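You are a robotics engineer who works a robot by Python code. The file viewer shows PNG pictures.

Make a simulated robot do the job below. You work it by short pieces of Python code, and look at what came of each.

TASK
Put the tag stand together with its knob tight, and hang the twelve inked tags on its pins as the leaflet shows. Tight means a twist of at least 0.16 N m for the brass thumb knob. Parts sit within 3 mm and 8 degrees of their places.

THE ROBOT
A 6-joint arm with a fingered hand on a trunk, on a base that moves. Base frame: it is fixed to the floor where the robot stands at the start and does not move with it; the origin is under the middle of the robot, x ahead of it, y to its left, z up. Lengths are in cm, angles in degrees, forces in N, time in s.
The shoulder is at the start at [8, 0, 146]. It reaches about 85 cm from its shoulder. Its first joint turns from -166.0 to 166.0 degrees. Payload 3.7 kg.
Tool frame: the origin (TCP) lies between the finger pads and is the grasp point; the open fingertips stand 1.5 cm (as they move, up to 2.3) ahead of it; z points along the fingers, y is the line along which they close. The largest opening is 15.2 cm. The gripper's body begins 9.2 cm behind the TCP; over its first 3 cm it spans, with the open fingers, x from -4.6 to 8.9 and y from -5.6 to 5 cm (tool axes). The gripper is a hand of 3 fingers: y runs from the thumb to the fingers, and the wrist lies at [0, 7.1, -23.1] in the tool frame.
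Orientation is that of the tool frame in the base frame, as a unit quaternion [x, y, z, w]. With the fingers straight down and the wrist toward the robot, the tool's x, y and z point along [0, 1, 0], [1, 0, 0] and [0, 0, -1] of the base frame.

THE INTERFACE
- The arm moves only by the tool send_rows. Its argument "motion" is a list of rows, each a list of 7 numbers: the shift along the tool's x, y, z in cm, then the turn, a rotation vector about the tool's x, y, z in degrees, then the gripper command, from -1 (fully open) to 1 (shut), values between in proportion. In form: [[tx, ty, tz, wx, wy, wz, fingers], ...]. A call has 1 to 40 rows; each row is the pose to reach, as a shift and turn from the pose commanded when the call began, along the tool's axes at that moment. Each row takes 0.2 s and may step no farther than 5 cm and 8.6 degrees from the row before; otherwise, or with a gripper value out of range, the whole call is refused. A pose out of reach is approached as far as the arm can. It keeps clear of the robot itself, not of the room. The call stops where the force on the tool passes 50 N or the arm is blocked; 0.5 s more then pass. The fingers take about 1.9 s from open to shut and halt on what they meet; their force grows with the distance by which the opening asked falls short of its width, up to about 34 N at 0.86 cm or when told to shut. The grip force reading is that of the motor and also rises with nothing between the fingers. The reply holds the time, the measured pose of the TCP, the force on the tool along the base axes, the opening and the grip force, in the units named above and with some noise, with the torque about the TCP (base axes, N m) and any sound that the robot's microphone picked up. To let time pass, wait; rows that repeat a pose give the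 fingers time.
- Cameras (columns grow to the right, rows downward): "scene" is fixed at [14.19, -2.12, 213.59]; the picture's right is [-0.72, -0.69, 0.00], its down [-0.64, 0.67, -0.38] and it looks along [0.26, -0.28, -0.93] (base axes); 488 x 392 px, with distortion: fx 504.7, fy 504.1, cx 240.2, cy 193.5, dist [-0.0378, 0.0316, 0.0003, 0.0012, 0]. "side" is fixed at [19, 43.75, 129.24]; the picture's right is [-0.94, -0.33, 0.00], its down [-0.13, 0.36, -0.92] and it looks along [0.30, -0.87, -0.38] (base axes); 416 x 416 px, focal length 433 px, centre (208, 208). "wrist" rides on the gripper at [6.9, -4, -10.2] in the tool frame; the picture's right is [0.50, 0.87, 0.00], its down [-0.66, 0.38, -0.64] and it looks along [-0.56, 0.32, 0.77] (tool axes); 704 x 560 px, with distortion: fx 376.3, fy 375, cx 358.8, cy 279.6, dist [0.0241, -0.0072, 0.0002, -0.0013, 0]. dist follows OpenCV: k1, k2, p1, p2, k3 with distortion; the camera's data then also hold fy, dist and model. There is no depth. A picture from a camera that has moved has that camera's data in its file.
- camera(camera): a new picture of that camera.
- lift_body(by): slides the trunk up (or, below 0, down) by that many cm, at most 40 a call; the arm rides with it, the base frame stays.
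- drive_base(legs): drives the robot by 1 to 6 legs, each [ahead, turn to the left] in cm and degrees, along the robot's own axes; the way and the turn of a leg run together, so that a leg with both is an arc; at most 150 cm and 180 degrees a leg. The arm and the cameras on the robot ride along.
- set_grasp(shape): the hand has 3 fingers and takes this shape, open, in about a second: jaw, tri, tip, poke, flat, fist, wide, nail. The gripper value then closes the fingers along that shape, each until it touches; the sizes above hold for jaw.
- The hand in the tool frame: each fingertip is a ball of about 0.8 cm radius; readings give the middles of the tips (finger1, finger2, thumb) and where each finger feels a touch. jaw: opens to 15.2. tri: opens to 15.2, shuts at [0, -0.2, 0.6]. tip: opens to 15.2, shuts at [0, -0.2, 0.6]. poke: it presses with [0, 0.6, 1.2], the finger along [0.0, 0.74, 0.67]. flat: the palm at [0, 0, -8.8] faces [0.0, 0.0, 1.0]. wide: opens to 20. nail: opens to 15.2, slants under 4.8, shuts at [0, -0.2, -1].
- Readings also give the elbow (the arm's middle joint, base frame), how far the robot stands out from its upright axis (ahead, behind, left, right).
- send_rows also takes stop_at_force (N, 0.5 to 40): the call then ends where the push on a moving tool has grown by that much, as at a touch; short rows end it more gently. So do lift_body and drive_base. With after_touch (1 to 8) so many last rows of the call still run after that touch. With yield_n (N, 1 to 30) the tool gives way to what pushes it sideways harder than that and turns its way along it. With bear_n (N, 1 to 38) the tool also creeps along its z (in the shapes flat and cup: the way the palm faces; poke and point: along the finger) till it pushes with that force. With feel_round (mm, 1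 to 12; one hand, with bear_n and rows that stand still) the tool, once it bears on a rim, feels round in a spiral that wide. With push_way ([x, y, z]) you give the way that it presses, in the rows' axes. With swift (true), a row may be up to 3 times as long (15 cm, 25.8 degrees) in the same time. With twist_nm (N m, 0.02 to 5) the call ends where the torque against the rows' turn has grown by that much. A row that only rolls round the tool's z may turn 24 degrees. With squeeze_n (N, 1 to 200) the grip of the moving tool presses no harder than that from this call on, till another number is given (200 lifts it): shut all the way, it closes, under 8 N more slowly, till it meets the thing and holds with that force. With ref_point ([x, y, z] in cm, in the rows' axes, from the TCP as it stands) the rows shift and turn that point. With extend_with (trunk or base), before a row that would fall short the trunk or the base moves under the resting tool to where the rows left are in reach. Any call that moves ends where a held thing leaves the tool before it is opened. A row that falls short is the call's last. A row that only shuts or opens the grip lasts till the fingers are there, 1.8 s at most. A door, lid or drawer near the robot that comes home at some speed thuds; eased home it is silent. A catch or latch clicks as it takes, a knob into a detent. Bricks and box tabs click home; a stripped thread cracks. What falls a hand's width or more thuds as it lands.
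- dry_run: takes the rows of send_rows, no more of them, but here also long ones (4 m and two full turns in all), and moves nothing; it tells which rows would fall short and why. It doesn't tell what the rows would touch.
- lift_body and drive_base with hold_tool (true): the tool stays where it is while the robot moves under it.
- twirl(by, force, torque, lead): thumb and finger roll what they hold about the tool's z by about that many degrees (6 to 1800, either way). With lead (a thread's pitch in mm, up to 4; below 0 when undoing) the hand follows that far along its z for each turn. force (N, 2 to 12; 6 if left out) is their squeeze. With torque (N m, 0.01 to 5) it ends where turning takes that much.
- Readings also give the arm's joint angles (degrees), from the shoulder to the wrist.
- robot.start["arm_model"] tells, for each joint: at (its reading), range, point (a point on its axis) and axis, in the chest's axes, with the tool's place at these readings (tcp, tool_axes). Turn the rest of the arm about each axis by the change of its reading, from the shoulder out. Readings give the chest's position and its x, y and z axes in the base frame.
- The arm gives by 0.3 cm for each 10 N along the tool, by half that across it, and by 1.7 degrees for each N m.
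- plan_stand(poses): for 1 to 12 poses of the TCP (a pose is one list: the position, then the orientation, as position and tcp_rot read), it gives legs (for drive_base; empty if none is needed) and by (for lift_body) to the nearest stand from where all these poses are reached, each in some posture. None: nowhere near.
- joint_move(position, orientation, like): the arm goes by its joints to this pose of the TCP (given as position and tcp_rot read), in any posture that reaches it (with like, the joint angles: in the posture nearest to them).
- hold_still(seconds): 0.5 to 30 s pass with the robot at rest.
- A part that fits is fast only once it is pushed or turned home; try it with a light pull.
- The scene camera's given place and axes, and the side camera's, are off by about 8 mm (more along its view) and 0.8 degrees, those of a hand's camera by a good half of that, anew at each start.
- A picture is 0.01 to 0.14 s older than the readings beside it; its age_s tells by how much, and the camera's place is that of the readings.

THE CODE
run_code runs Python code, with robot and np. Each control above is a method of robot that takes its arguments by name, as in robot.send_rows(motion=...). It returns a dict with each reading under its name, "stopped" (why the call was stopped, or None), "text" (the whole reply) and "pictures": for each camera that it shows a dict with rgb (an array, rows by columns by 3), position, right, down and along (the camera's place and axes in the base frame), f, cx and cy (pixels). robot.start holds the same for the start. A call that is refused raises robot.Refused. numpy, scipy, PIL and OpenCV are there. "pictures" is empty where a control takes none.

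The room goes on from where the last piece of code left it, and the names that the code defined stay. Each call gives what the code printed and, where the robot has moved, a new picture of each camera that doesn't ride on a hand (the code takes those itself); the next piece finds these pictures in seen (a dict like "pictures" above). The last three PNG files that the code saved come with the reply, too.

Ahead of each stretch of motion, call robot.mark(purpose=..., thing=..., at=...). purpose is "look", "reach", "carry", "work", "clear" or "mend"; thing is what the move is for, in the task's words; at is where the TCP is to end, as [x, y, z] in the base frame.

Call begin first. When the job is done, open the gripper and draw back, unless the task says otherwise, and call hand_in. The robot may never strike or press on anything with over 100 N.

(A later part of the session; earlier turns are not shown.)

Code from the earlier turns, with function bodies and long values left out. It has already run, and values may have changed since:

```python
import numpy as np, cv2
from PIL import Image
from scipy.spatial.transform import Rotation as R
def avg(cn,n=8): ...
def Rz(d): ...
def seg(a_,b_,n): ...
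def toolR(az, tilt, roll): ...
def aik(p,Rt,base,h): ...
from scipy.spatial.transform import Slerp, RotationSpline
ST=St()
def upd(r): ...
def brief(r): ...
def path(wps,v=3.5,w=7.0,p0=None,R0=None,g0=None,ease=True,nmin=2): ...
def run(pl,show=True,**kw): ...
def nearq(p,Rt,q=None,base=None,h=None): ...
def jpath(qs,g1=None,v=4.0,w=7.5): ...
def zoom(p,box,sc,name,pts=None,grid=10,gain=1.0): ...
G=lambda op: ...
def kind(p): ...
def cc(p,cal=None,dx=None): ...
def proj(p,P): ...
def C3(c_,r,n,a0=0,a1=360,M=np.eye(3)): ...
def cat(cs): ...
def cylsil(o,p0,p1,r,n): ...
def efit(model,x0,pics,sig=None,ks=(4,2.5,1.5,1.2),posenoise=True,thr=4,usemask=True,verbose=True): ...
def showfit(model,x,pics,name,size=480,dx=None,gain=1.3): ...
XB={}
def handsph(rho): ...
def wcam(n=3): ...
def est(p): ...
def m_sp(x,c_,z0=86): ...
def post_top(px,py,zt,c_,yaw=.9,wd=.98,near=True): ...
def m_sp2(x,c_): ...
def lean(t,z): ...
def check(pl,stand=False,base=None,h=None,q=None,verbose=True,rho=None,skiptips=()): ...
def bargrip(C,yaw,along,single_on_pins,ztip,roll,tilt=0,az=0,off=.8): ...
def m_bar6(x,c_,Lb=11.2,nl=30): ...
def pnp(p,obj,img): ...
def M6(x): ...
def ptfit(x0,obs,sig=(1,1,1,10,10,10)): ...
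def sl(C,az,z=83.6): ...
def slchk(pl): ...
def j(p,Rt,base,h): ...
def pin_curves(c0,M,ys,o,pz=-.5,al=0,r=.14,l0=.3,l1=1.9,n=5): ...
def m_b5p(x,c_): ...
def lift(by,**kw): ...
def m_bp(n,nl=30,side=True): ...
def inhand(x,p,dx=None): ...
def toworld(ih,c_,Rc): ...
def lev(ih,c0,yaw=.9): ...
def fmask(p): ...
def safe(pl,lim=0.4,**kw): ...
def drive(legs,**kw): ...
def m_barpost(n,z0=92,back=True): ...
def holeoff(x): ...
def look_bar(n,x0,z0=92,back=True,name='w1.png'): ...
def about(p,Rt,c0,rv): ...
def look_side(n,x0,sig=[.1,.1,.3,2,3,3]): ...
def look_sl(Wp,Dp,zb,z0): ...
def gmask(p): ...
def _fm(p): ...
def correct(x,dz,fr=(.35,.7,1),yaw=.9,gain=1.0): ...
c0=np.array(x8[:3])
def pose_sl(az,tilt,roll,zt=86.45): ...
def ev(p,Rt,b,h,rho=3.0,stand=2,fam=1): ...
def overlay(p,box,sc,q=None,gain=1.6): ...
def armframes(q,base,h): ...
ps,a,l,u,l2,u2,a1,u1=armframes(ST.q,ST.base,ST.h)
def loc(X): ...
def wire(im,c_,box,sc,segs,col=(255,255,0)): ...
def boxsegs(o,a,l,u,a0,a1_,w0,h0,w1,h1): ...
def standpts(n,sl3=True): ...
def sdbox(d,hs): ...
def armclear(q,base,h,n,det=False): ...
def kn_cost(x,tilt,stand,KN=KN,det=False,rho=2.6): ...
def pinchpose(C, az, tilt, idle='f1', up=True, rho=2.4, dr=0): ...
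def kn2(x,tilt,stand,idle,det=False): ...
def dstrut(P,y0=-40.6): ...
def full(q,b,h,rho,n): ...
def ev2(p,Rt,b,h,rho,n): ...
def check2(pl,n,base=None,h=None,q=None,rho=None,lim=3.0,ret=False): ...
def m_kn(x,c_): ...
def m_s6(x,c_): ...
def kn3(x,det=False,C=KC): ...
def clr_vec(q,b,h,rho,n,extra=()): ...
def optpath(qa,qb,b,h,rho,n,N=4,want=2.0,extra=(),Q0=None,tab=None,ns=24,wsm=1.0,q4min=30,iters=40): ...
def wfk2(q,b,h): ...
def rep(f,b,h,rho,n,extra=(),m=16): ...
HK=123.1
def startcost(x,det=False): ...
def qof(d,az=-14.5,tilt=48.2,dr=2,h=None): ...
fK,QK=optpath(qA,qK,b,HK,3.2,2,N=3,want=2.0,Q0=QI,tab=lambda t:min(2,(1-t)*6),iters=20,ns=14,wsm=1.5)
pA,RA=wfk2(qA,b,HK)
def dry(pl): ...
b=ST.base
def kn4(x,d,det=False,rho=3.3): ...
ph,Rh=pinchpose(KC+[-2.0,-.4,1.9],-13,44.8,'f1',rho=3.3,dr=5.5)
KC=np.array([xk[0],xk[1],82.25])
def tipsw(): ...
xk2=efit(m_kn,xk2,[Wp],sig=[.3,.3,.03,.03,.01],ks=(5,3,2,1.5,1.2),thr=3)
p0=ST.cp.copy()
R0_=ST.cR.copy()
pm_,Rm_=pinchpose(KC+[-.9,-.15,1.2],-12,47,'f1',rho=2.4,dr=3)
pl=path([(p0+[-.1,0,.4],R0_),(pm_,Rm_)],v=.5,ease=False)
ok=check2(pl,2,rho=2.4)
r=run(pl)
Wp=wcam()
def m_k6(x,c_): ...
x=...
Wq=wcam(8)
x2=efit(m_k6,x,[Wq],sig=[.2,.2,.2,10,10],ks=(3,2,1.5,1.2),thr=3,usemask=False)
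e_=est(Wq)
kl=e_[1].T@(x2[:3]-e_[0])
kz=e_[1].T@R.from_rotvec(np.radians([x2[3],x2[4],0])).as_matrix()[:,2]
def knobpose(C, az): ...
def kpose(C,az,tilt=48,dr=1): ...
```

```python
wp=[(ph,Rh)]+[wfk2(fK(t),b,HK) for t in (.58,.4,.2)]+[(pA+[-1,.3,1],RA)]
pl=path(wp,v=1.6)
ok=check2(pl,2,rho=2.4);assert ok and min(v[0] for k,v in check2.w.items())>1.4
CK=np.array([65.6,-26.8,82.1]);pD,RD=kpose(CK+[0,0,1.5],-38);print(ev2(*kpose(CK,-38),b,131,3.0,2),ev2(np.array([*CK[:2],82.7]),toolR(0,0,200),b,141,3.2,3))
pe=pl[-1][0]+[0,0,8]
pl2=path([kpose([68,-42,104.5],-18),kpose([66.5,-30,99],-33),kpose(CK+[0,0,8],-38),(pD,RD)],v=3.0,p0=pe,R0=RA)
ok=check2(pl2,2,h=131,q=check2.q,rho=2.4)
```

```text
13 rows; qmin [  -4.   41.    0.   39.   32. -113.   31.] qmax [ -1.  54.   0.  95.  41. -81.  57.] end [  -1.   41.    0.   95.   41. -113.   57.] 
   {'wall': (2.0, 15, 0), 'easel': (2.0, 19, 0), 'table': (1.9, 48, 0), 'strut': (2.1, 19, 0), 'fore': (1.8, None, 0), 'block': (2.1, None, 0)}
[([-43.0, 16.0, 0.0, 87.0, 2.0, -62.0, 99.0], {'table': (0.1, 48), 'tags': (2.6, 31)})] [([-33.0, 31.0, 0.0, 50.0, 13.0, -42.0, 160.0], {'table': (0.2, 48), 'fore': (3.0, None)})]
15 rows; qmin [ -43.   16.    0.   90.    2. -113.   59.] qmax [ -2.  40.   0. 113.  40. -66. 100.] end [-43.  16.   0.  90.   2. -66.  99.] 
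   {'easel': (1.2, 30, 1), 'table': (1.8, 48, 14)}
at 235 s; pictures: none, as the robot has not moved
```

```python
wp=[(ph,Rh)]+[wfk2(fK(t),b,HK) for t in (.58,.4,.2)]+[(pA+[-.5,.1,0],RA)]
pl=path(wp,v=1.6)
ok=check2(pl,2,rho=2.4);assert ok and min(v[0] for k,v in check2.w.items())>1.4
pl2=path([kpose([65,-44,103.5],-18),kpose([65,-30,99],-33),kpose(CK+[0,0,8],-38),(pD,RD)],v=3.0,p0=pl[-1][0]+[0,0,8],R0=RA)
ok=check2(pl2,2,h=131,q=check2.q,rho=2.4);assert ok and min(v[0] for k,v in check2.w.items())>1.4
robot.mark(purpose='carry',thing='brass thumb knob',at=[float(v) for v in pD])
r=run(pl);assert not r['stopped']
r=lift(8.0)
pl2=path([kpose([65,-44,103.5],-18),kpose([65,-30,99],-33),kpose(CK+[0,0,8],-38),(pD,RD)],v=3.0)
ok=check2(pl2,2,rho=2.4);assert ok and min(v[0] for k,v in check2.w.items())>1.2
r=run(pl2)
Wp=wcam();Image.fromarray(Wp['rgb']).save('w1.png')
e_=est(Wp);c0=e_[0]+e_[1]@kl;zk=e_[1]@kz
x=efit(m_k6,[*c0,np.degrees(-zk[1]),np.degrees(zk[0])],[Wp],sig=[.2,.2,.2,10,10],ks=(5,3,2,1.5,1.2),thr=3,usemask=False);print(c0,np.degrees(zk))
```

```text
12 rows; qmin [  -4.   41.    0.   40.   32. -111.   31.] qmax [ -1.  54.   0.  93.  40. -81.  56.] end [  -1.   41.    0.   93.   40. -111.   56.] 
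   {'wall': (2.0, 15, 0), 'easel': (2.0, 19, 0), 'table': (1.9, 48, 0), 'strut': (2.1, 19, 0), 'fore': (1.8, None, 0), 'block': (2.1, None, 0)}
row 2 no IK [ 66.7 -47.4 105. ]
row 3 no IK [ 65.7 -45.  104.9]
16 rows; qmin [ -43.   16.    0.   90.    2. -114.   57.] qmax [ -1.  39.   0. 119.  40. -66. 100.] end [-43.  16.   0.  90.   2. -66.  99.] 
   {'easel': (1.9, 29, 0), 'table': (1.8, 48, 15)}
Traceback (most recent call last):
  File "code140", line 5, in <module>
    ok=check2(pl2,2,h=131,q=check2.q,rho=2.4);assert ok and min(v[0] for k,v in check2.w.items())>1.4
                                                     ^^^^^^^^^^^^^^^^^^^^^^^^^^^^^^^^^^^^^^^^^^^^^^^^
AssertionError
at 235 s; pictures: none, as the robot has not moved
```

```python
WP2=[kpose([65.5,-44,101.5],-18,52),kpose([65.5,-31,97.5],-33,51),kpose(CK+[0,0,7],-38),(pD,RD)]
pl2=path(WP2,v=3.0,p0=pl[-1][0]+[0,0,8],R0=RA)
ok=check2(pl2,2,h=131,q=check2.q,rho=2.4);assert ok and min(v[0] for k,v in check2.w.items())>1.4
robot.mark(purpose='carry',thing='brass thumb knob',at=[float(v) for v in pD])
r=run(pl);assert not r['stopped']
r=lift(8.0)
pl2=path(WP2,v=3.0)
ok=check2(pl2,2,rho=2.4);assert ok and min(v[0] for k,v in check2.w.items())>1.2
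r=run(pl2)
Wp=wcam();Image.fromarray(Wp['rgb']).save('w1.png')
e_=est(Wp);c0=e_[0]+e_[1]@kl;zk=e_[1]@kz
x=efit(m_k6,[*c0,np.degrees(-zk[1]),np.degrees(zk[0])],[Wp],sig=[.2,.2,.2,10,10],ks=(5,3,2,1.5,1.2),thr=3,usemask=False);print(c0,np.degrees(zk))
```

```text
15 rows; qmin [ -43.   16.    0.   90.    2. -112.   57.] qmax [ -1.  39.   0. 118.  40. -66. 100.] end [-43.  16.   0.  90.   2. -66.  99.] 
   {'easel': (1.9, 29, 0), 'table': (1.8, 48, 14)}
{'stopped': None, 'time_s': 237.5, 'position': [70.95, -52.1, 97.06], 'contact_force': [0.0, -0.7, -0.5], 'moment': [0.0, -0.03, 0.0], 'opening': 2.46, 'grasp_force': 7.8, 'fingertips': [[0.34, 0.06, 0.4], [-1.9, 1.14, 0.5], [0.05, -2.34, 0.54]], 'joint angles': [-0.7, 40.9, 0.0, 93.4, 40.0, -111.3, 55.5], 'chest position': [6.28, -31.13, 122.97]}
    touch: [[-0.29, -0.2, 0.82], [-1.59, 0.49, 0.4], [-0.29, -1.87, 0.67]]
    joints allow a turn about the tool's z of: [120.0, 0.0]
  err [-0.07  0.06  0.06] [-0.07 -0.24  0.03]
lift None 130.98 [ 71.23 -52.17 105.04] [ 0.21 -0.01  0.03]
15 rows; qmin [ -43.   16.    0.   90.    2. -112.   57.] qmax [ -1.  39.   0. 118.  40. -66. 100.] end [-43.  16.   0.  90.   2. -66.  99.] 
   {'easel': (1.9, 29, 0), 'table': (1.8, 48, 14)}
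{'stopped': None, 'time_s': 242.7, 'position': [66.21, -27.28, 85.07], 'contact_force': [0.4, 0.0, -1.1], 'moment': [0.0, 0.0, 0.01], 'opening': 2.52, 'grasp_force': 6.9, 'fingertips': [[0.34, 0.06, 0.4], [-1.9, 1.14, 0.5], [0.0, -2.25, 0.44]], 'joint angles': [-43.2, 16.4, 0.0, 89.7, 1.5, -65.4, 99.4], 'chest position': [6.36, -31.04, 130.98]}
    touch: [[-0.26, -0.21, 0.81], [-1.58, 0.54, 0.34], [-0.3, -1.76, 0.58]]
    joints allow a turn about the tool's z of: [50.0, -300.0]
  err [0.09 0.09 0.06] [-0.13 -0.3   0.13]
x [65.656, -26.646, 83.562, 8.952, 10.582] 
 sd [0.061, 0.064, 0.067, 0.411, 0.461] [(43, 72, 0.25)]
[ 65.6809272  -26.61858212  83.61600048] [ 5.36349268 -6.65593329 56.65454835]
at 243 s; pictures: scene, side, w1.png
```

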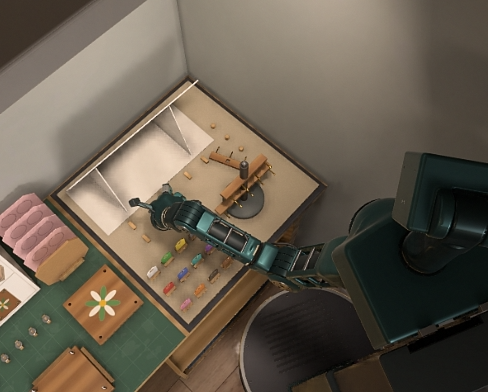

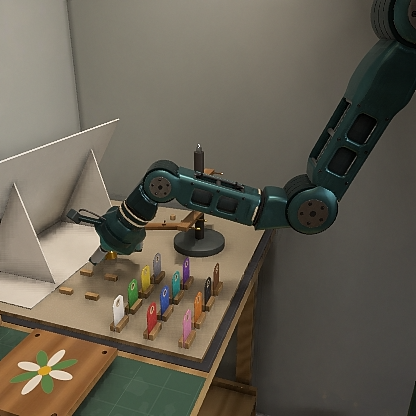

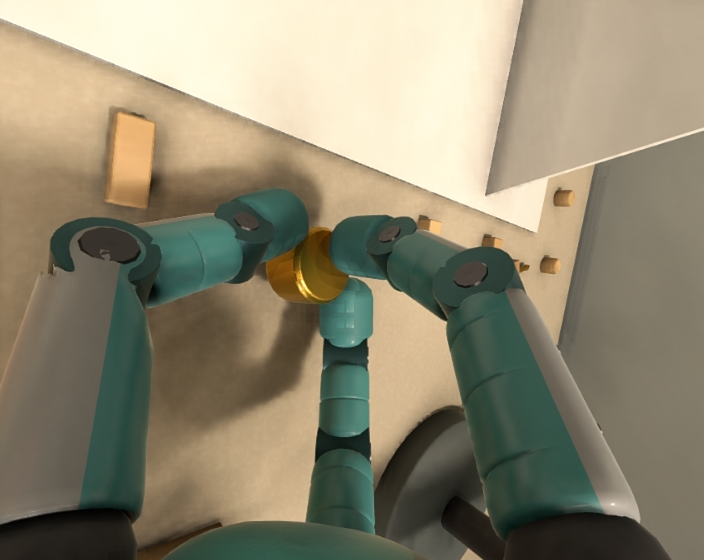

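```python
ax=np.array([np.sin(np.radians(-38)),-np.cos(np.radians(-38)),0]);cK=x[:3]
p1,R1=about(ST.cp,ST.cR,cK,ax*4);print(np.degrees(np.arccos(-R1[2,2])))
pl=path([(p1+[0,0,-.6],R1),(p1+[0,0,-1.65],R1)],v=.3,ease=False)
ok=check2(pl,2,rho=2.4);assert ok
r=run(pl,stop_at_force=2.0);print(tipsw().round(2))
Wp=wcam();e_=est(Wp);c0=e_[0]+e_[1]@kl
x=efit(m_k6,[*c0,x[3]*.7,x[4]*.7],[Wp],sig=[.2,.2,.2,10,10],ks=(5,3,2,1.5,1.2),thr=3,usemask=False);showfit(m_k6,x,[Wp],'w2.png',600,dx=efit.dx)
```

```text
52.00000000000001
6 rows; qmin [-45.  14.   0.  87.  -2. -63. 100.] qmax [-44.  15.   0.  90.   0. -58. 100.] end [-45.  14.   0.  87.  -2. -58. 100.] 
   {'table': (0.2, 48, 5), 'tags': (1.8, 31, 5)}
{'stopped': "stopped in row 6: the force on the tool changed by as much as was asked; the commanded pose now lies on the row's line, as far along as the tool got", 'time_s': 244.6, 'position': [66.27, -27.15, 83.64], 'contact_force': [0.7, 0.6, 1.3], 'moment': [0.01, 0.02, -0.04], 'opening': 2.57, 'grasp_force': 6.5, 'fingertips': [[0.34, 0.19, 0.38], [-1.89, 1.14, 0.38], [0.0, -2.25, 0.44]], 'joint angles': [-44.6, 15.0, 0.0, 86.5, -2.2, -58.8, 100.1], 'chest position': [6.33, -31.03, 130.97]}
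    touch: [[-0.39, -0.19, 0.83], [-1.66, 0.58, 0.38], [-0.27, -1.77, 0.57]]
    joints allow a turn about the tool's z of: [40.0, -300.0]
    stopped in row 6: the force on the tool changed by as much as was asked; the commanded pose now lies on the row's line, as far along as the tool got
  err [0.23 0.15 0.22] [-0.15  0.08  0.15]
[[ 66.7  -27.47  83.71]
 [ 64.81 -28.49  82.6 ]
 [ 67.16 -25.41  82.45]]
x [65.934, -26.645, 82.223, 6.199, 4.326] 
 sd [0.06, 0.064, 0.067, 0.424, 0.685] [(44, 72, 0.4)]
at 245 s; pictures: scene, side, w2.png
```

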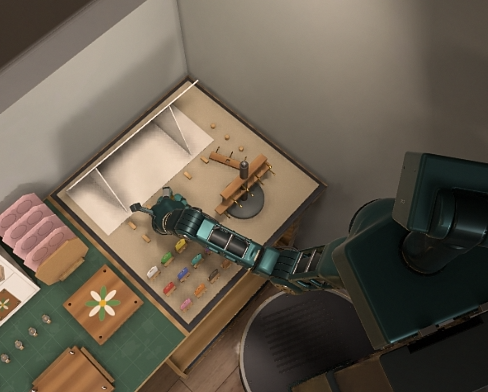

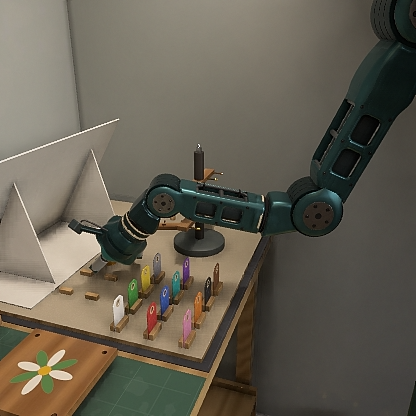

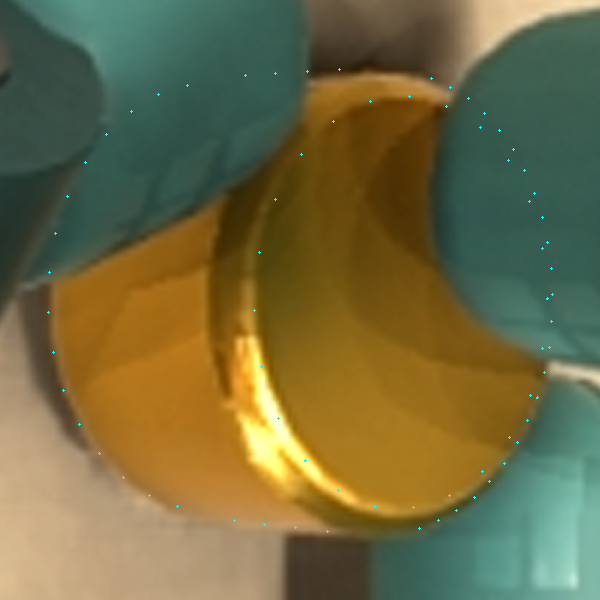

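```python
robot.mark(purpose='clear',thing='brass thumb knob',at=[65,-28,96])
p0=ST.cp.copy();R0_=ST.cR.copy()
pl=[(p0,R0_,G(3.6)),(p0+[0,0,.05],R0_,G(4.2)),(p0+[0,0,.2],R0_,G(4.7))]
pl+=path([(p0+[0,0,2.5],R0_,G(4.8)),(np.array([63.5,-27.5,99.]),toolR(-36,42,266),G(4.8))],v=2.6,p0=pl[-1][0],g0=G(4.7))
ok=check2(pl,2);assert ok and min(v[0] for k,v in check2.w.items() if k!='table')>1.2
check2(pl[-1:],2,rho=8.4,q=check2.q,lim=6)
r=run(pl)
Wp=wcam();Sp=avg('scene',5);Dp=avg('side',5)
xk=efit(m_kn,[65.8,-26.55,82.77,81.07,1.377],[Wp,Dp,Sp],sig=[.4,.4,.05,.04,.01],ks=(6,4,3,2,1.5,1.2),thr=3);showfit(m_kn,xk,[Wp,Dp,Sp],'w2.png',480,dx=efit.dx)
for h in (128.5,130,131):
  o=[]
  for z in (82.2,83,84,86,90,95,100):
    for tl in range(0,60,1):
        e=ev2(np.array([62.1,-46.2,z]),toolR(-20,tl,291),ST.base,h,3.2,2)
        if e and e[0][0][5]>-113.5: o.append((z,tl,e[0][0][3],min([v[0] for k,v in e[0][1].items() if k!='table'],default=9)));break
  print(h,o)
```

```text
11 rows; qmin [ -45.   15.    0.   87.   -2. -102.   99.] qmax [-41.  25.   0. 114.   8. -59. 101.] end [ -41.   25.    0.  114.    8. -102.  101.] 
   {'table': (0.3, 48, 0), 'tags': (2.1, 31, 0)}
1 rows; qmin [ -41.   25.    0.  114.    8. -102.  101.] qmax [ -41.   25.    0.  114.    8. -102.  101.] end [ -41.   25.    0.  114.    8. -102.  101.] 
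   {'easel': (5.1, 30, 0), 'bars': (4.3, 38, 0)}
{'stopped': None, 'time_s': 248.2, 'position': [63.46, -27.42, 98.97], 'contact_force': [0.1, -0.5, 0.1], 'moment': [0.0, -0.03, -0.03], 'opening': 4.74, 'grasp_force': 0.1, 'fingertips': [[2.81, 1.66, 0.67], [-2.79, 1.57, 0.56], [0.02, -3.23, 0.6]], 'joint angles': [-40.9, 24.4, 0.0, 113.7, 8.0, -101.5, 100.6], 'chest position': [6.36, -31.03, 130.98]}
    joints allow a turn about the tool's z of: [70.0, -20.0]
  err [-0.04  0.08 -0.03] [-0.29 -0.24 -0.09]
x [65.899, -26.789, 82.791, 81.067, 1.375] 
 sd [0.054, 0.057, 0.037, 0.034, 0.007] [(31, 48, 0.18), (48, 48, 0.08), (40, 48, 0.5)]
128.5 [(82.2, 20, 78.0, 1.0), (83, 22, 82.0, 1.1), (84, 25, 86.0, 1.1), (86, 30, 94.0, 0.5), (90, 39, 106.0, -0.4), (95, 48, 116.0, -1.5), (100, 56, 124.0, -1.5)]
130 [(82.2, 0, 35.0, 1.9), (83, 0, 39.0, 2.0), (84, 21, 80.0, 1.0), (86, 27, 89.0, 1.0), (90, 36, 102.0, 0.2), (95, 45, 113.0, -1.0), (100, 54, 122.0, -1.0)]
131 [(82.2, 0, 31.0, 2.3), (83, 0, 35.0, 2.3), (84, 0, 39.0, 2.2), (86, 24, 85.0, 1.5), (90, 34, 99.0, 0.6), (95, 43, 111.0, -0.7), (100, 52, 120.0, -0.6)]
at 248 s; pictures: scene, side, w2.png
```

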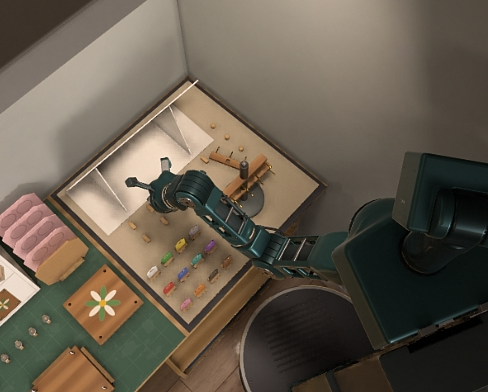

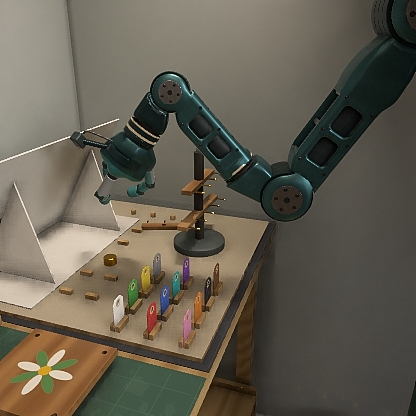

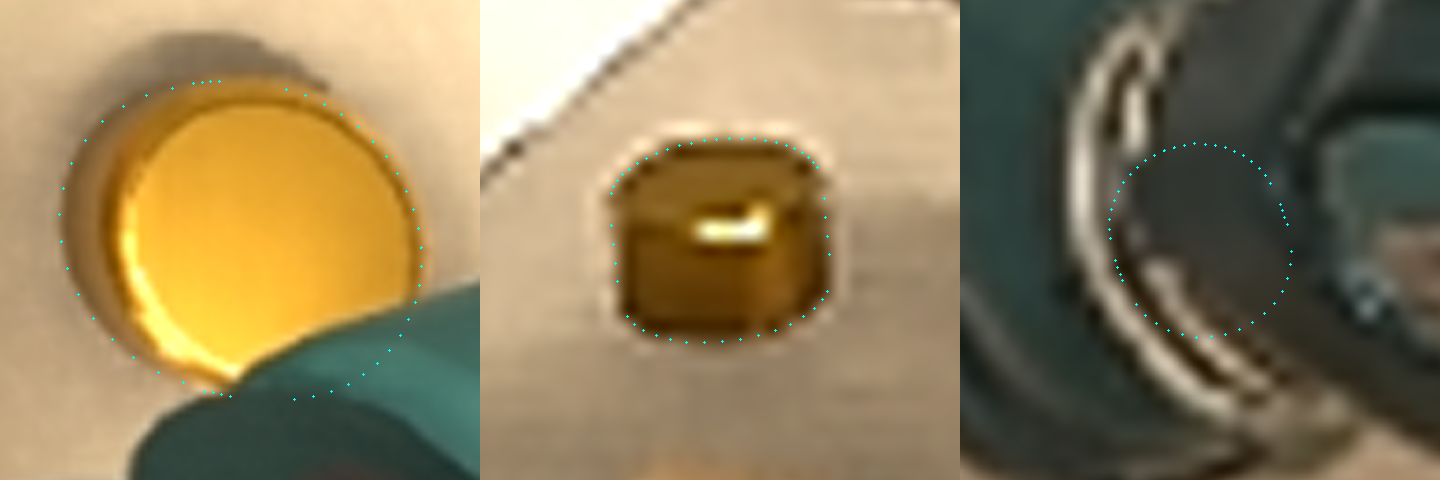

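```python
KN2=xk.copy()
pb,Rb=bargrip(XB['b3'][:2],110.9,0,False,81.9,290.9);print(XB['b3'],pb)
for h in (127,128,129,130,131):
    print(h,[ev2(np.r_[pb[:2],z],Rb,ST.base,h,3.2,2) for z in (81.6,82.5,83.6)])
for tl in (2,4):
  print('tilt',tl,[ev2(np.r_[pb[:2],z],toolR(-20,tl,290.9),ST.base,130,3.2,2) for z in (81.6,82.5,83.6)])
```

```text
[ 62.39888186 -46.96734653  82.01842796 110.90138918  11.19086409
   2.22020576   1.0624079 ] [ 62.68427226 -47.71471011  82.5       ]
127 [[([-5.0, 53.0, 0.0, 35.0, 31.0, -114.0, 54.0], {'table': (-0.9, 39), 'fore': (2.1, None), 'block': (2.8, None)})], [], []]
128 [[([-5.0, 54.0, 0.0, 31.0, 31.0, -111.0, 52.0], {'table': (-0.9, 39), 'fore': (2.5, None), 'block': (2.8, None)})], [([-5.0, 53.0, 0.0, 35.0, 31.0, -113.0, 54.0], {'table': (0.0, 39), 'fore': (2.5, None), 'block': (2.8, None)})], []]
129 [[([-5.0, 55.0, 0.0, 25.0, 30.0, -107.0, 50.0], {'table': (-0.9, 39), 'fore': (3.1, None), 'block': (2.9, None)})], [([-5.0, 54.0, 0.0, 30.0, 31.0, -110.0, 52.0], {'table': (0.0, 39), 'fore': (3.0, None), 'block': (2.8, None)})], [([-5.0, 53.0, 0.0, 35.0, 31.0, -114.0, 54.0], {'table': (1.1, 39), 'fore': (3.0, None), 'block': (2.8, None)})]]
130 [[], [([-5.0, 56.0, 0.0, 24.0, 30.0, -107.0, 50.0], {'table': (0.0, 39), 'block': (3.2, None)})], [([-5.0, 54.0, 0.0, 31.0, 31.0, -111.0, 52.0], {'table': (1.1, 39), 'block': (3.1, None)})]]
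131 [[], [], [([-5.0, 55.0, 0.0, 25.0, 30.0, -107.0, 50.0], {'table': (1.1, 39)})]]
tilt 2 [[([-5.0, 52.0, 0.0, 31.0, 30.0, -107.0, 50.0], {'table': (-0.9, 48), 'fore': (2.8, None), 'block': (2.9, None)})], [([-5.0, 51.0, 0.0, 35.0, 31.0, -110.0, 52.0], {'table': (-0.0, 48), 'fore': (2.8, None), 'block': (2.9, None)})], [([-5.0, 50.0, 0.0, 39.0, 31.0, -113.0, 54.0], {'table': (1.1, 48), 'fore': (2.9, None), 'block': (2.9, None)})]]
tilt 4 [[([-5.0, 48.0, 0.0, 39.0, 31.0, -109.0, 52.0], {'table': (-1.0, 48), 'fore': (2.2, None), 'block': (3.1, None)})], [([-5.0, 48.0, 0.0, 42.0, 31.0, -112.0, 53.0], {'table': (-0.1, 48), 'fore': (2.3, None), 'block': (3.1, None)})], [([-5.0, 47.0, 0.0, 45.0, 32.0, -114.0, 55.0], {'table': (1.0, 48), 'fore': (2.4, None), 'block': (3.1, None)})]]
at 248 s; pictures: none, as the robot has not moved
```

```python
robot.mark(purpose='reach',thing='short bar',at=[62.7,-47.7,82.0])
r=upd(robot.set_grasp(shape='nail'));ST.g=-1;brief(r)
r=lift(14.0)
Rb=toolR(-20,1.0,290.9)
pH=np.r_[pb[:2],83.5+ST.h-128.7]
pl=path([(np.array([64,-39,110.]),Slerp([0,1],R.from_matrix([ST.cR,Rb]))([.35]).as_matrix()[0],G(9)),(pH,Rb,G(4.0))],v=3.0)
ok=check2(pl,2);print(pH)
```

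```text
{'stopped': None, 'time_s': 249.1, 'position': [63.48, -27.43, 98.97], 'contact_force': [0.1, 0.6, 0.3], 'moment': [0.01, 0.0, 0.02], 'opening': 14.31, 'grasp_force': 0.0, 'fingertips': [[7.25, 4.2, 0.63], [-7.2, 4.24, 0.71], [-0.04, -8.23, 0.75]], 'joint angles': [-41.0, 24.4, 0.0, 113.6, 7.9, -101.5, 100.7], 'chest position': [6.34, -31.04, 130.98]}
lift None 144.89 [ 63.33 -27.53 112.78] [-0.17 -0.03 -0.13]
row 5 no IK [ 64.  -40.6 109.1]
row 6 no IK [ 63.8 -42.6 107.4]
row 7 no IK [ 63.5 -44.4 105.3]
row 8 no IK [ 63.2 -46.1 102.8]
row 9 no IK [ 62.8 -47.2 100.7]
row 10 jump [ -19.   30.    0.  104.   30. -114.   88.] [  -5.   51.    0.   40.   32. -115.   55.]
11 rows; qmin [ -39.   25.    0.   40.   11. -115.   55.] qmax [  -5.   51.    0.  114.   32. -103.  100.] end [  -5.   51.    0.   40.   32. -115.   55.] 
   {}
[ 62.68427226 -47.71471011  99.69      ]
at 252 s; pictures: scene, side
```

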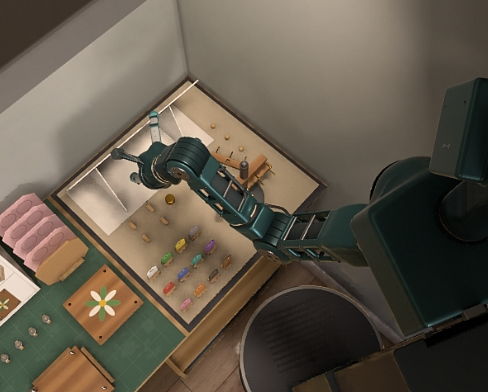

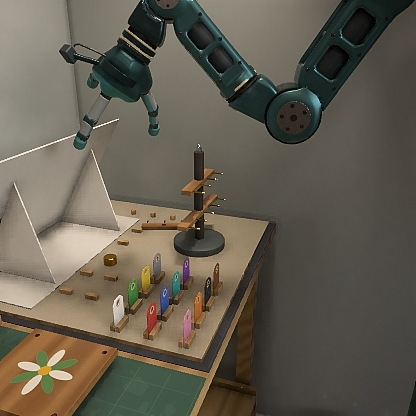

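```python
pH=np.r_[pb[:2],82.9+ST.h-128.7]
qH=[q for q in aik(pH,Rb,ST.base,ST.h) if q[5]<0][0];print(qH.round(1))
pl=jpath([qH],g1=G(4.2),v=3.0)
ok=check2(pl,2,lim=5);assert ok and min(v[0] for k,v in check2.w.items())>1.5
dry(pl)
r=run(pl)
Wp=wcam();Dp=avg('side',5);Image.fromarray(Wp['rgb']).save('w1.png')
u=proj(cc(Dp),ST.p[None])[0].astype(int);zoom(Dp,(u[0]-35,u[1]-55,u[0]+35,u[1]+15),11,'d.png',gain=1.5)
```

```text
[  -4.9   51.3    0.    37.5   31.5 -113.5   54.3]
12 rows; qmin [ -40.   26.    0.   37.    9. -113.   54.] qmax [  -5.   51.    0.  111.   32. -102.   99.] end [  -5.   51.    0.   37.   32. -113.   54.] 
   {'wall': (3.7, 15, 11), 'easel': (-0.0, 29, 5), 'strut': (4.9, 30, 6)}
Traceback (most recent call last):
  File "code146", line 4, in <module>
    ok=check2(pl,2,lim=5);assert ok and min(v[0] for k,v in check2.w.items())>1.5
                                 ^^^^^^^^^^^^^^^^^^^^^^^^^^^^^^^^^^^^^^^^^^^^^^^^
AssertionError
at 252 s; pictures: none, as the robot has not moved
```

```python
b=ST.base
def q_(p,Rt,h=None): return [q for q in aik(np.array(p),Rt,b,ST.h if h is None else h) if q[5]<0][0]
qs=nearq(ST.cp,ST.cR)
QI=np.array([qs,q_([64,-37,107.5],toolR(-28,41,275)),q_([64,-44,101.5],toolR(-22,28,285)),q_([63,-47,98.8],toolR(-20,14,290)),qH]);print(QI.round(0))
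fB,QB=optpath(qs,qH,b,ST.h,5.0,2,N=3,want=2.5,Q0=QI,iters=12,ns=14,wsm=1.5)
wp=[(*wfk2(fB(t),b,ST.h),g) for t,g in zip(np.linspace(0,1,11)[1:],np.interp(np.linspace(0,1,11)[1:],[0,.6,1],[-1,G(5.5),G(4.2)]))]
pl=path(wp,v=3.0);ok=check2(pl,2,lim=5);dry(pl)
```

```text
[[ -41.   25.    0.  114.    8. -102.  101.]
 [ -23.   19.    0.  110.   23.  -99.   80.]
 [ -10.   26.    0.   89.   32. -108.   63.]
 [  -6.   37.    0.   66.   33. -114.   57.]
 [  -5.   51.    0.   38.   32. -114.   54.]]
12 rows; qmin [ -40.   25.    0.   37.    9. -113.   54.] qmax [  -5.   51.    0.  112.   32. -102.  100.] end [  -5.   51.    0.   37.   32. -113.   54.] 
   {'wall': (3.7, 15, 11), 'easel': (2.6, 26, 6)}
every row is in reach
fingertips at the last pose, as now bent (base frame): [[70.9, -49.0, 98.7], [57.3, -54.2, 98.3], [59.6, -39.8, 98.4]]
at 252 s; pictures: scene, side
```

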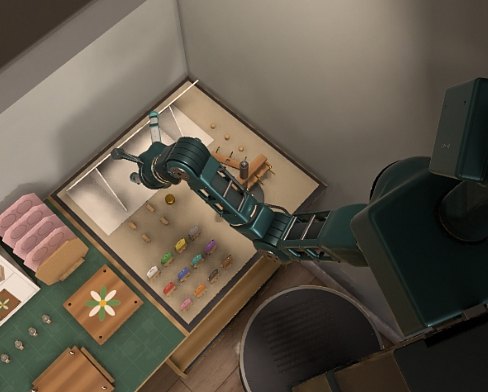

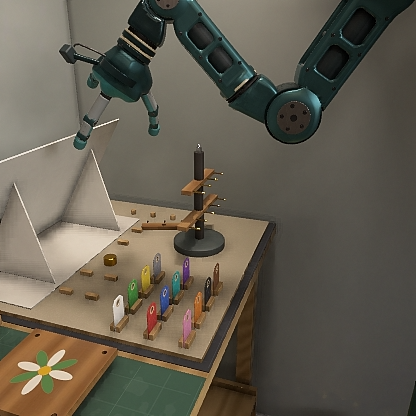

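```python
pl=[(p,Rt,min(G(4.2),-1+.25*(i+1))) for i,(p,Rt,g) in enumerate(pl)]
lag=[(p,Rt,max(-1,min(G(4.2),-1+.2*(i-1)))) for i,(p,Rt,g) in enumerate(pl)]
ok=check2(lag,2,lim=5);assert ok and min(v[0] for k,v in check2.w.items())>1.3
r=run(pl)
Wp=wcam();Dp=avg('side',5);Image.fromarray(Wp['rgb']).save('w1.png')
u=proj(cc(Dp),ST.p[None])[0].astype(int);zoom(Dp,(u[0]-35,u[1]-55,u[0]+35,u[1]+15),11,'d.png',gain=1.5)
```

```text
12 rows; qmin [ -40.   25.    0.   37.    9. -113.   54.] qmax [  -5.   51.    0.  112.   32. -102.  100.] end [  -5.   51.    0.   37.   32. -113.   54.] 
   {'wall': (3.7, 15, 11), 'easel': (2.5, 26, 6)}
{'stopped': None, 'time_s': 254.3, 'position': [62.31, -47.83, 98.99], 'contact_force': [-0.5, -0.3, 0.3], 'moment': [0.0, -0.01, 0.0], 'opening': 4.08, 'grasp_force': 0.1, 'fingertips': [[2.44, 1.37, -0.97], [-2.39, 1.36, -0.98], [-0.01, -3.0, -1.0]], 'joint angles': [-4.6, 49.6, 0.0, 40.8, 32.0, -114.7, 55.1], 'chest position': [6.32, -31.1, 144.89]}
    joints allow a turn about the tool's z of: [110.0, -20.0]
  err [-0.39 -0.12 -0.11] [-0.01 -0.28 -0.28]
at 254 s; pictures: scene, side, w1.png, d.png
```

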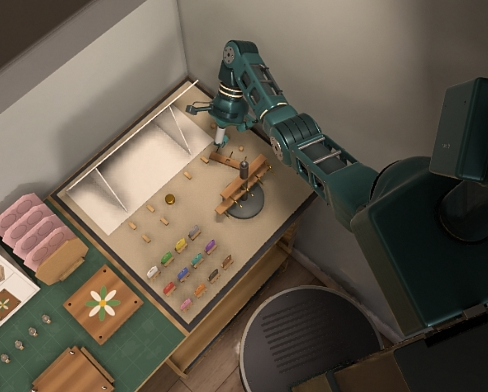

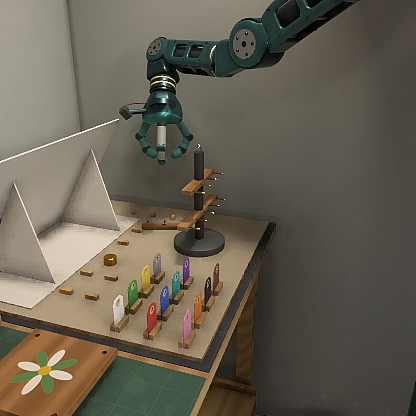

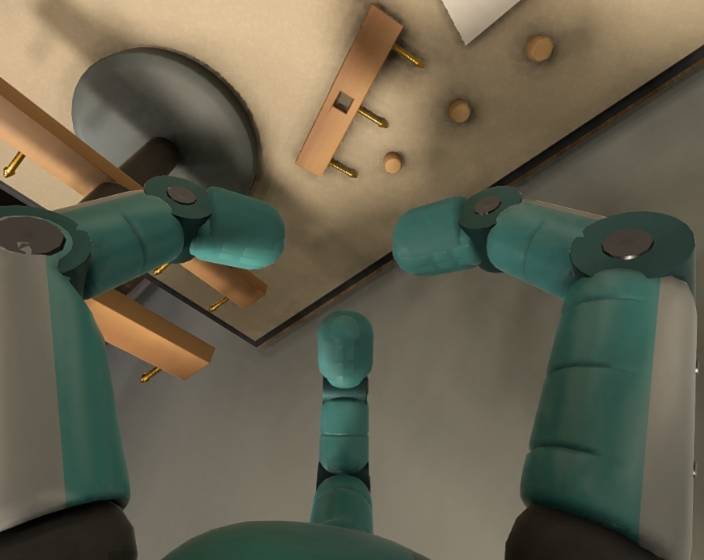

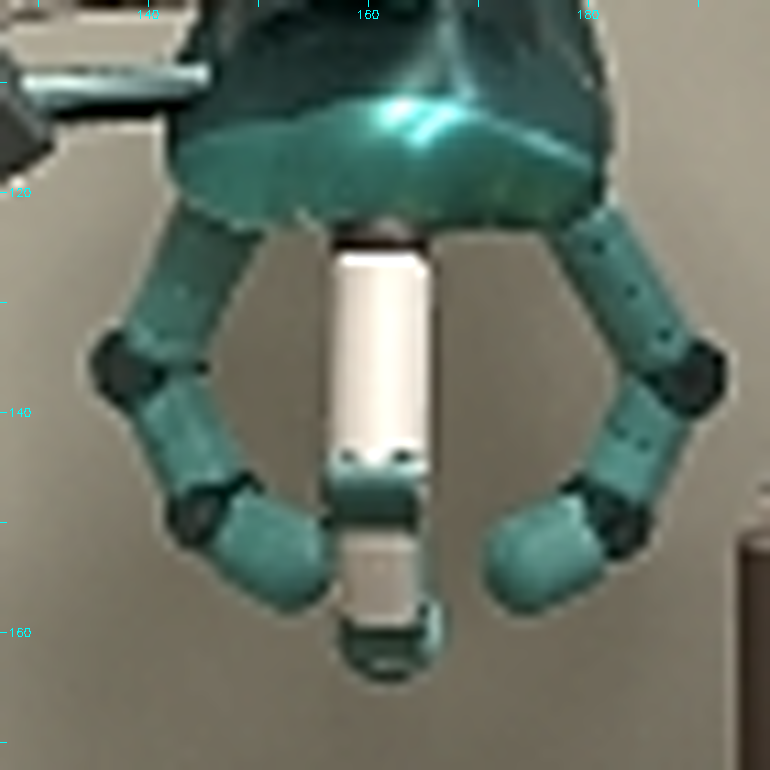

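```python
mb3=m_bp(3);mb3.back=True
# my bar model has its pins toward its -x
xb=efit(mb3,[62.4,-46.97,82.03,110.9,0,0],[Wp],sig=[.3,.3,.03,3,.2,.2],ks=(5,3,2,1.5,1.2),thr=3);showfit(mb3,xb,[Wp],'w2.png',600,dx=efit.dx)
def handsph_nail(rho):
    P,Rr=handsph0(rho);P=P.copy()
    for k in range(3):
        i0=6+9*k;d=P[i0+8,:2]/np.linalg.norm(P[i0+8,:2])
        kn=np.array([min(6.9,5.6+.3*rho),-5.2]);pts=list(seg(np.array([3.6,-9.2]),kn,4))+[kn*.55+np.array([rho+1.9,-2.3])*.45,np.array([rho+1.9,-2.3]),np.array([rho+.8,-1.5]),np.array([rho,-1.0])]
        for j,pt in enumerate(pts): P[i0+1+j]=[*(d*pt[0]),pt[1]]
    return P,Rr
if 'handsph0' not in globals(): handsph0=handsph
handsph=handsph_nail
Image.fromarray(overlay(Dp,(u[0]-35,u[1]-55,u[0]+35,u[1]+15),11)).save('d.png')
for dh in (0,6,12,16.6): print(dh,ev2(ST.cp-[0,0,dh],ST.cR,ST.base,ST.h-dh,2.9,2))
```

```text
x [62.396, -47.0, 82.02, 110.587, 0.025, 0.194] 
 sd [0.07, 0.07, 0.028, 0.113, 0.187, 0.188] [(135, 146, 0.28)]
0 [([-5.0, 51.0, 0.0, 37.0, 32.0, -113.0, 54.0], {})]
6 [([-5.0, 51.0, 0.0, 37.0, 32.0, -113.0, 54.0], {})]
12 [([-5.0, 51.0, 0.0, 37.0, 32.0, -113.0, 54.0], {})]
16.6 [([-5.0, 51.0, 0.0, 37.0, 32.0, -113.0, 54.0], {'table': (1.6, 48), 'fore': (2.3, None), 'block': (2.8, None)})]
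at 254 s; pictures: w2.png, d.png
```

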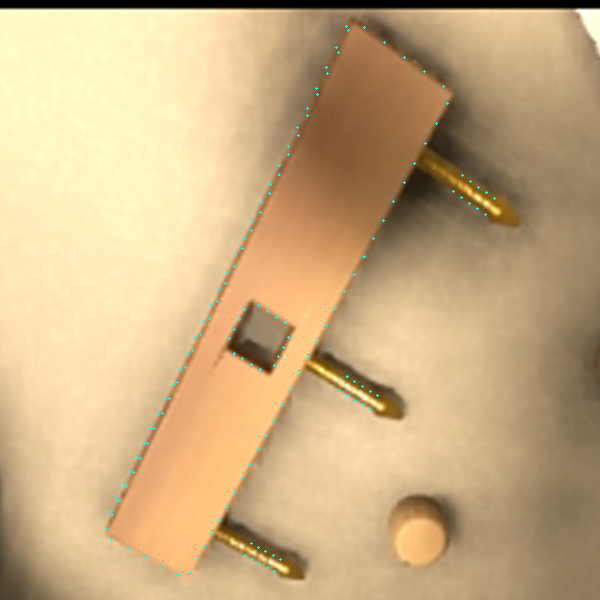

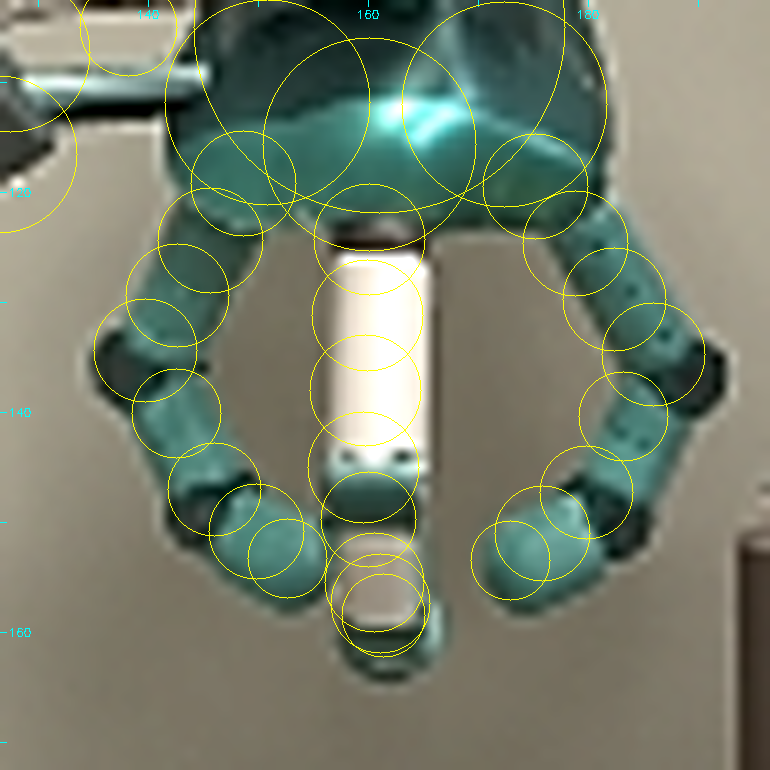

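```python
r=lift(-16.4);brief(r)
Wp=wcam();Image.fromarray(Wp['rgb']).save('w1.png')
xb=efit(mb3,xb,[Wp],sig=[.3,.3,.03,3,.2,.2],ks=(5,3,2,1.5,1.2),thr=3,usemask=False);showfit(mb3,xb,[Wp],'w2.png',600,dx=efit.dx)
e_=est(Wp);print(e_[0],ST.cp,'bar in hand',(e_[1].T@(xb[:3]-e_[0])).round(2))
```

```text
lift None 128.76 [ 62.34 -47.79  82.72] [-0.36 -0.08 -0.25]
{'stopped': None, 'time_s': 256.8, 'position': [62.34, -47.79, 82.72], 'contact_force': [-0.2, 0.0, 0.8], 'moment': [-0.01, -0.02, 0.01], 'opening': 4.12, 'grasp_force': 0.0, 'fingertips': [[2.48, 1.4, -1.0], [-2.5, 1.47, -1.03], [-0.01, -3.0, -1.0]], 'joint angles': [-4.7, 49.8, 0.0, 40.4, 31.8, -114.4, 55.0], 'chest position': [6.37, -31.07, 128.76]}
x [62.452, -47.006, 82.016, 110.834, -0.208, 0.128] 
 sd [0.061, 0.061, 0.027, 0.094, 0.134, 0.158] [(129, 146, 0.23)]
[ 62.36524927 -47.71146759  82.68226816] [ 62.70277409 -47.70645274  82.9670578 ] bar in hand [ 0.32 -0.64  0.66]
at 257 s; pictures: scene, side, w1.png, w2.png
```

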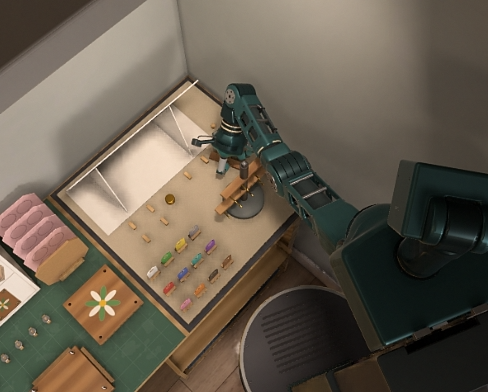

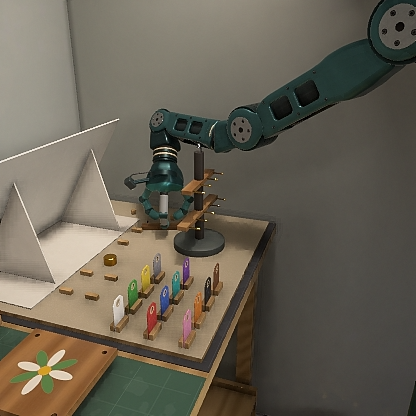

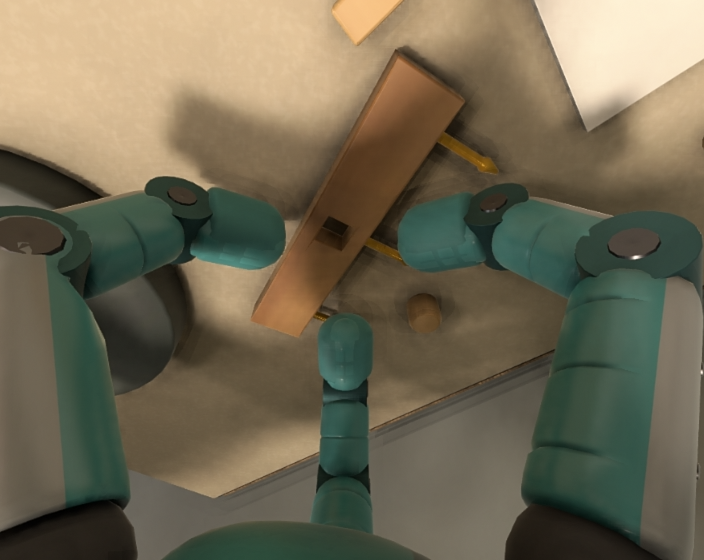

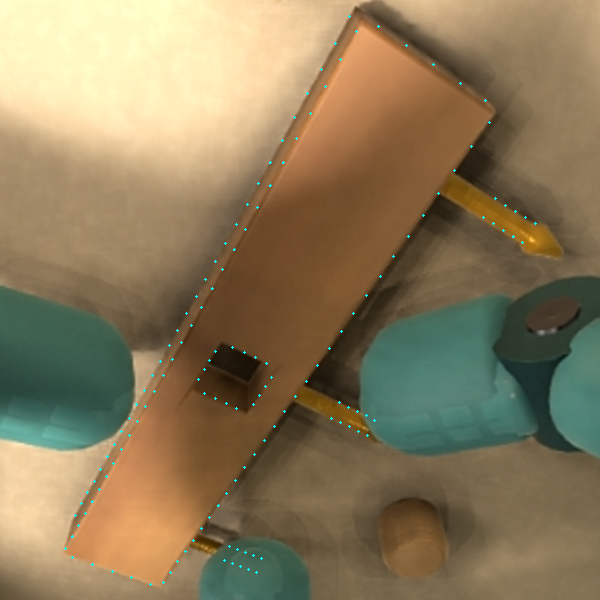

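```python
d=ST.cR@np.array([.27,.2,0]);p0=ST.cp.copy();R0_=ST.cR.copy()
pl=[(p0+d*.6+[0,0,-.2],R0_,G(4.5)),(p0+d+[0,0,-.5],R0_,G(4.5)),(p0+d+[0,0,-.85],R0_,G(4.5))]
r=run(pl,stop_at_force=2.5)
Wp=wcam();Image.fromarray(Wp['rgb']).save('w1.png')
xb=efit(mb3,xb,[Wp],sig=[.3,.3,.03,3,.2,.2],ks=(5,3,2,1.5,1.2),thr=3,usemask=False)
e_=est(Wp);print(e_[0],ST.cp,'bar in hand',(e_[1].T@(xb[:3]-e_[0])).round(2))
```

```text
{'stopped': None, 'time_s': 257.9, 'position': [62.59, -47.92, 81.85], 'contact_force': [-0.1, -0.4, 0.1], 'moment': [0.0, 0.04, 0.01], 'opening': 4.34, 'grasp_force': 0.0, 'fingertips': [[2.69, 1.54, -1.05], [-2.57, 1.49, -0.98], [0.04, -3.06, -1.04]], 'joint angles': [-4.7, 51.5, 0.0, 34.8, 31.0, -111.1, 52.9], 'chest position': [6.38, -31.08, 128.76]}
    joints allow a turn about the tool's z of: [110.0, -10.0]
  err [-0.44 -0.12 -0.27] [-0.14 -0.19 -0.28]
x [62.332, -47.033, 82.016, 110.828, -0.296, -0.058] 
 sd [0.061, 0.061, 0.027, 0.092, 0.13, 0.153] [(133, 146, 0.2)]
[ 62.57605493 -47.81184048  81.82751501] [ 63.02630704 -47.79695913  82.12297574] bar in hand [ 0.05 -0.81 -0.2 ]
at 258 s; pictures: scene, side, w1.png
```

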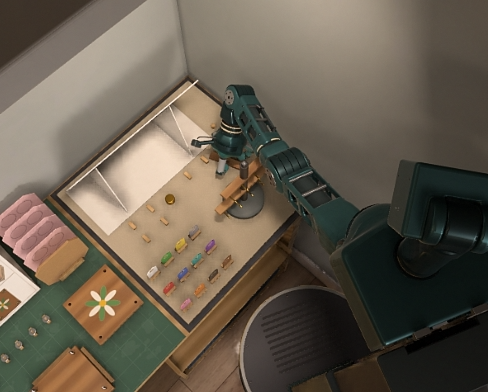

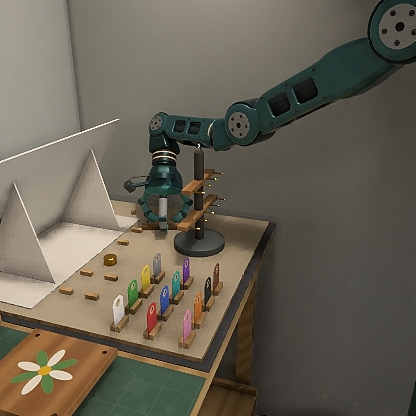

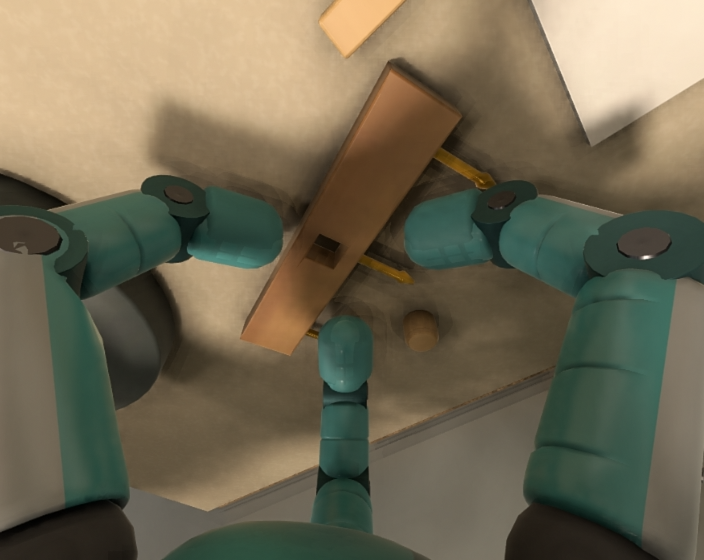

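```python
ST.cp=e_[0].copy();p0=ST.cp.copy()
pl=[(p0+[0,0,-dz],ST.cR,ST.g) for dz in (.25,.5,.7,.9,1.1,1.25)]
dry(pl)
r=run(pl,stop_at_force=3.0);print(tipsw().round(2))
Wp=wcam();Image.fromarray(Wp['rgb']).save('w1.png')
xb=efit(mb3,xb,[Wp],sig=[.3,.3,.03,3,.2,.2],ks=(5,3,2,1.5,1.2),thr=3,usemask=False)
e_=est(Wp);print(e_[0],ST.cp,'bar in hand',(e_[1].T@(xb[:3]-e_[0])).round(2))
```

```text
every row is in reach
fingertips at the last pose, as now bent (base frame): [[65.6, -48.3, 81.7], [60.7, -50.2, 81.6], [61.5, -45.0, 81.6]]
{'stopped': "stopped in row 6: the force on the tool changed by as much as was asked; the commanded pose now lies on the row's line, as far along as the tool got", 'time_s': 259.6, 'position': [62.66, -47.89, 80.92], 'contact_force': [0.3, 0.1, 0.7], 'moment': [0.04, 0.01, 0.03], 'opening': 4.37, 'grasp_force': 0.0, 'fingertips': [[2.69, 1.54, -1.05], [-2.57, 1.49, -0.98], [0.04, -3.06, -1.04]], 'joint angles': [-4.7, 52.9, 0.0, 30.0, 30.4, -108.2, 51.0], 'chest position': [6.37, -31.08, 128.76]}
    touch: [-, -, [-0.04, -3.15, -0.18]]
    joints allow a turn about the tool's z of: [120.0, 0.0]
    stopped in row 6: the force on the tool changed by as much as was asked; the commanded pose now lies on the row's line, as far along as the tool got
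  err [ 0.08 -0.08  0.34] [-0.14 -0.19 -0.28]
[[ 65.7  -48.37  82.03]
 [ 60.76 -50.18  81.88]
 [ 61.6  -45.    81.91]]
x [62.381, -47.116, 82.023, 110.95, -0.474, -0.266] 
 sd [0.061, 0.061, 0.027, 0.1, 0.136, 0.17] [(100, 146, 0.3)]
[ 62.67728713 -47.81887194  80.87973312] [ 62.66 -47.89  80.92] bar in hand [-0.01 -0.75 -1.15]
at 260 s; pictures: scene, side, w1.png
```

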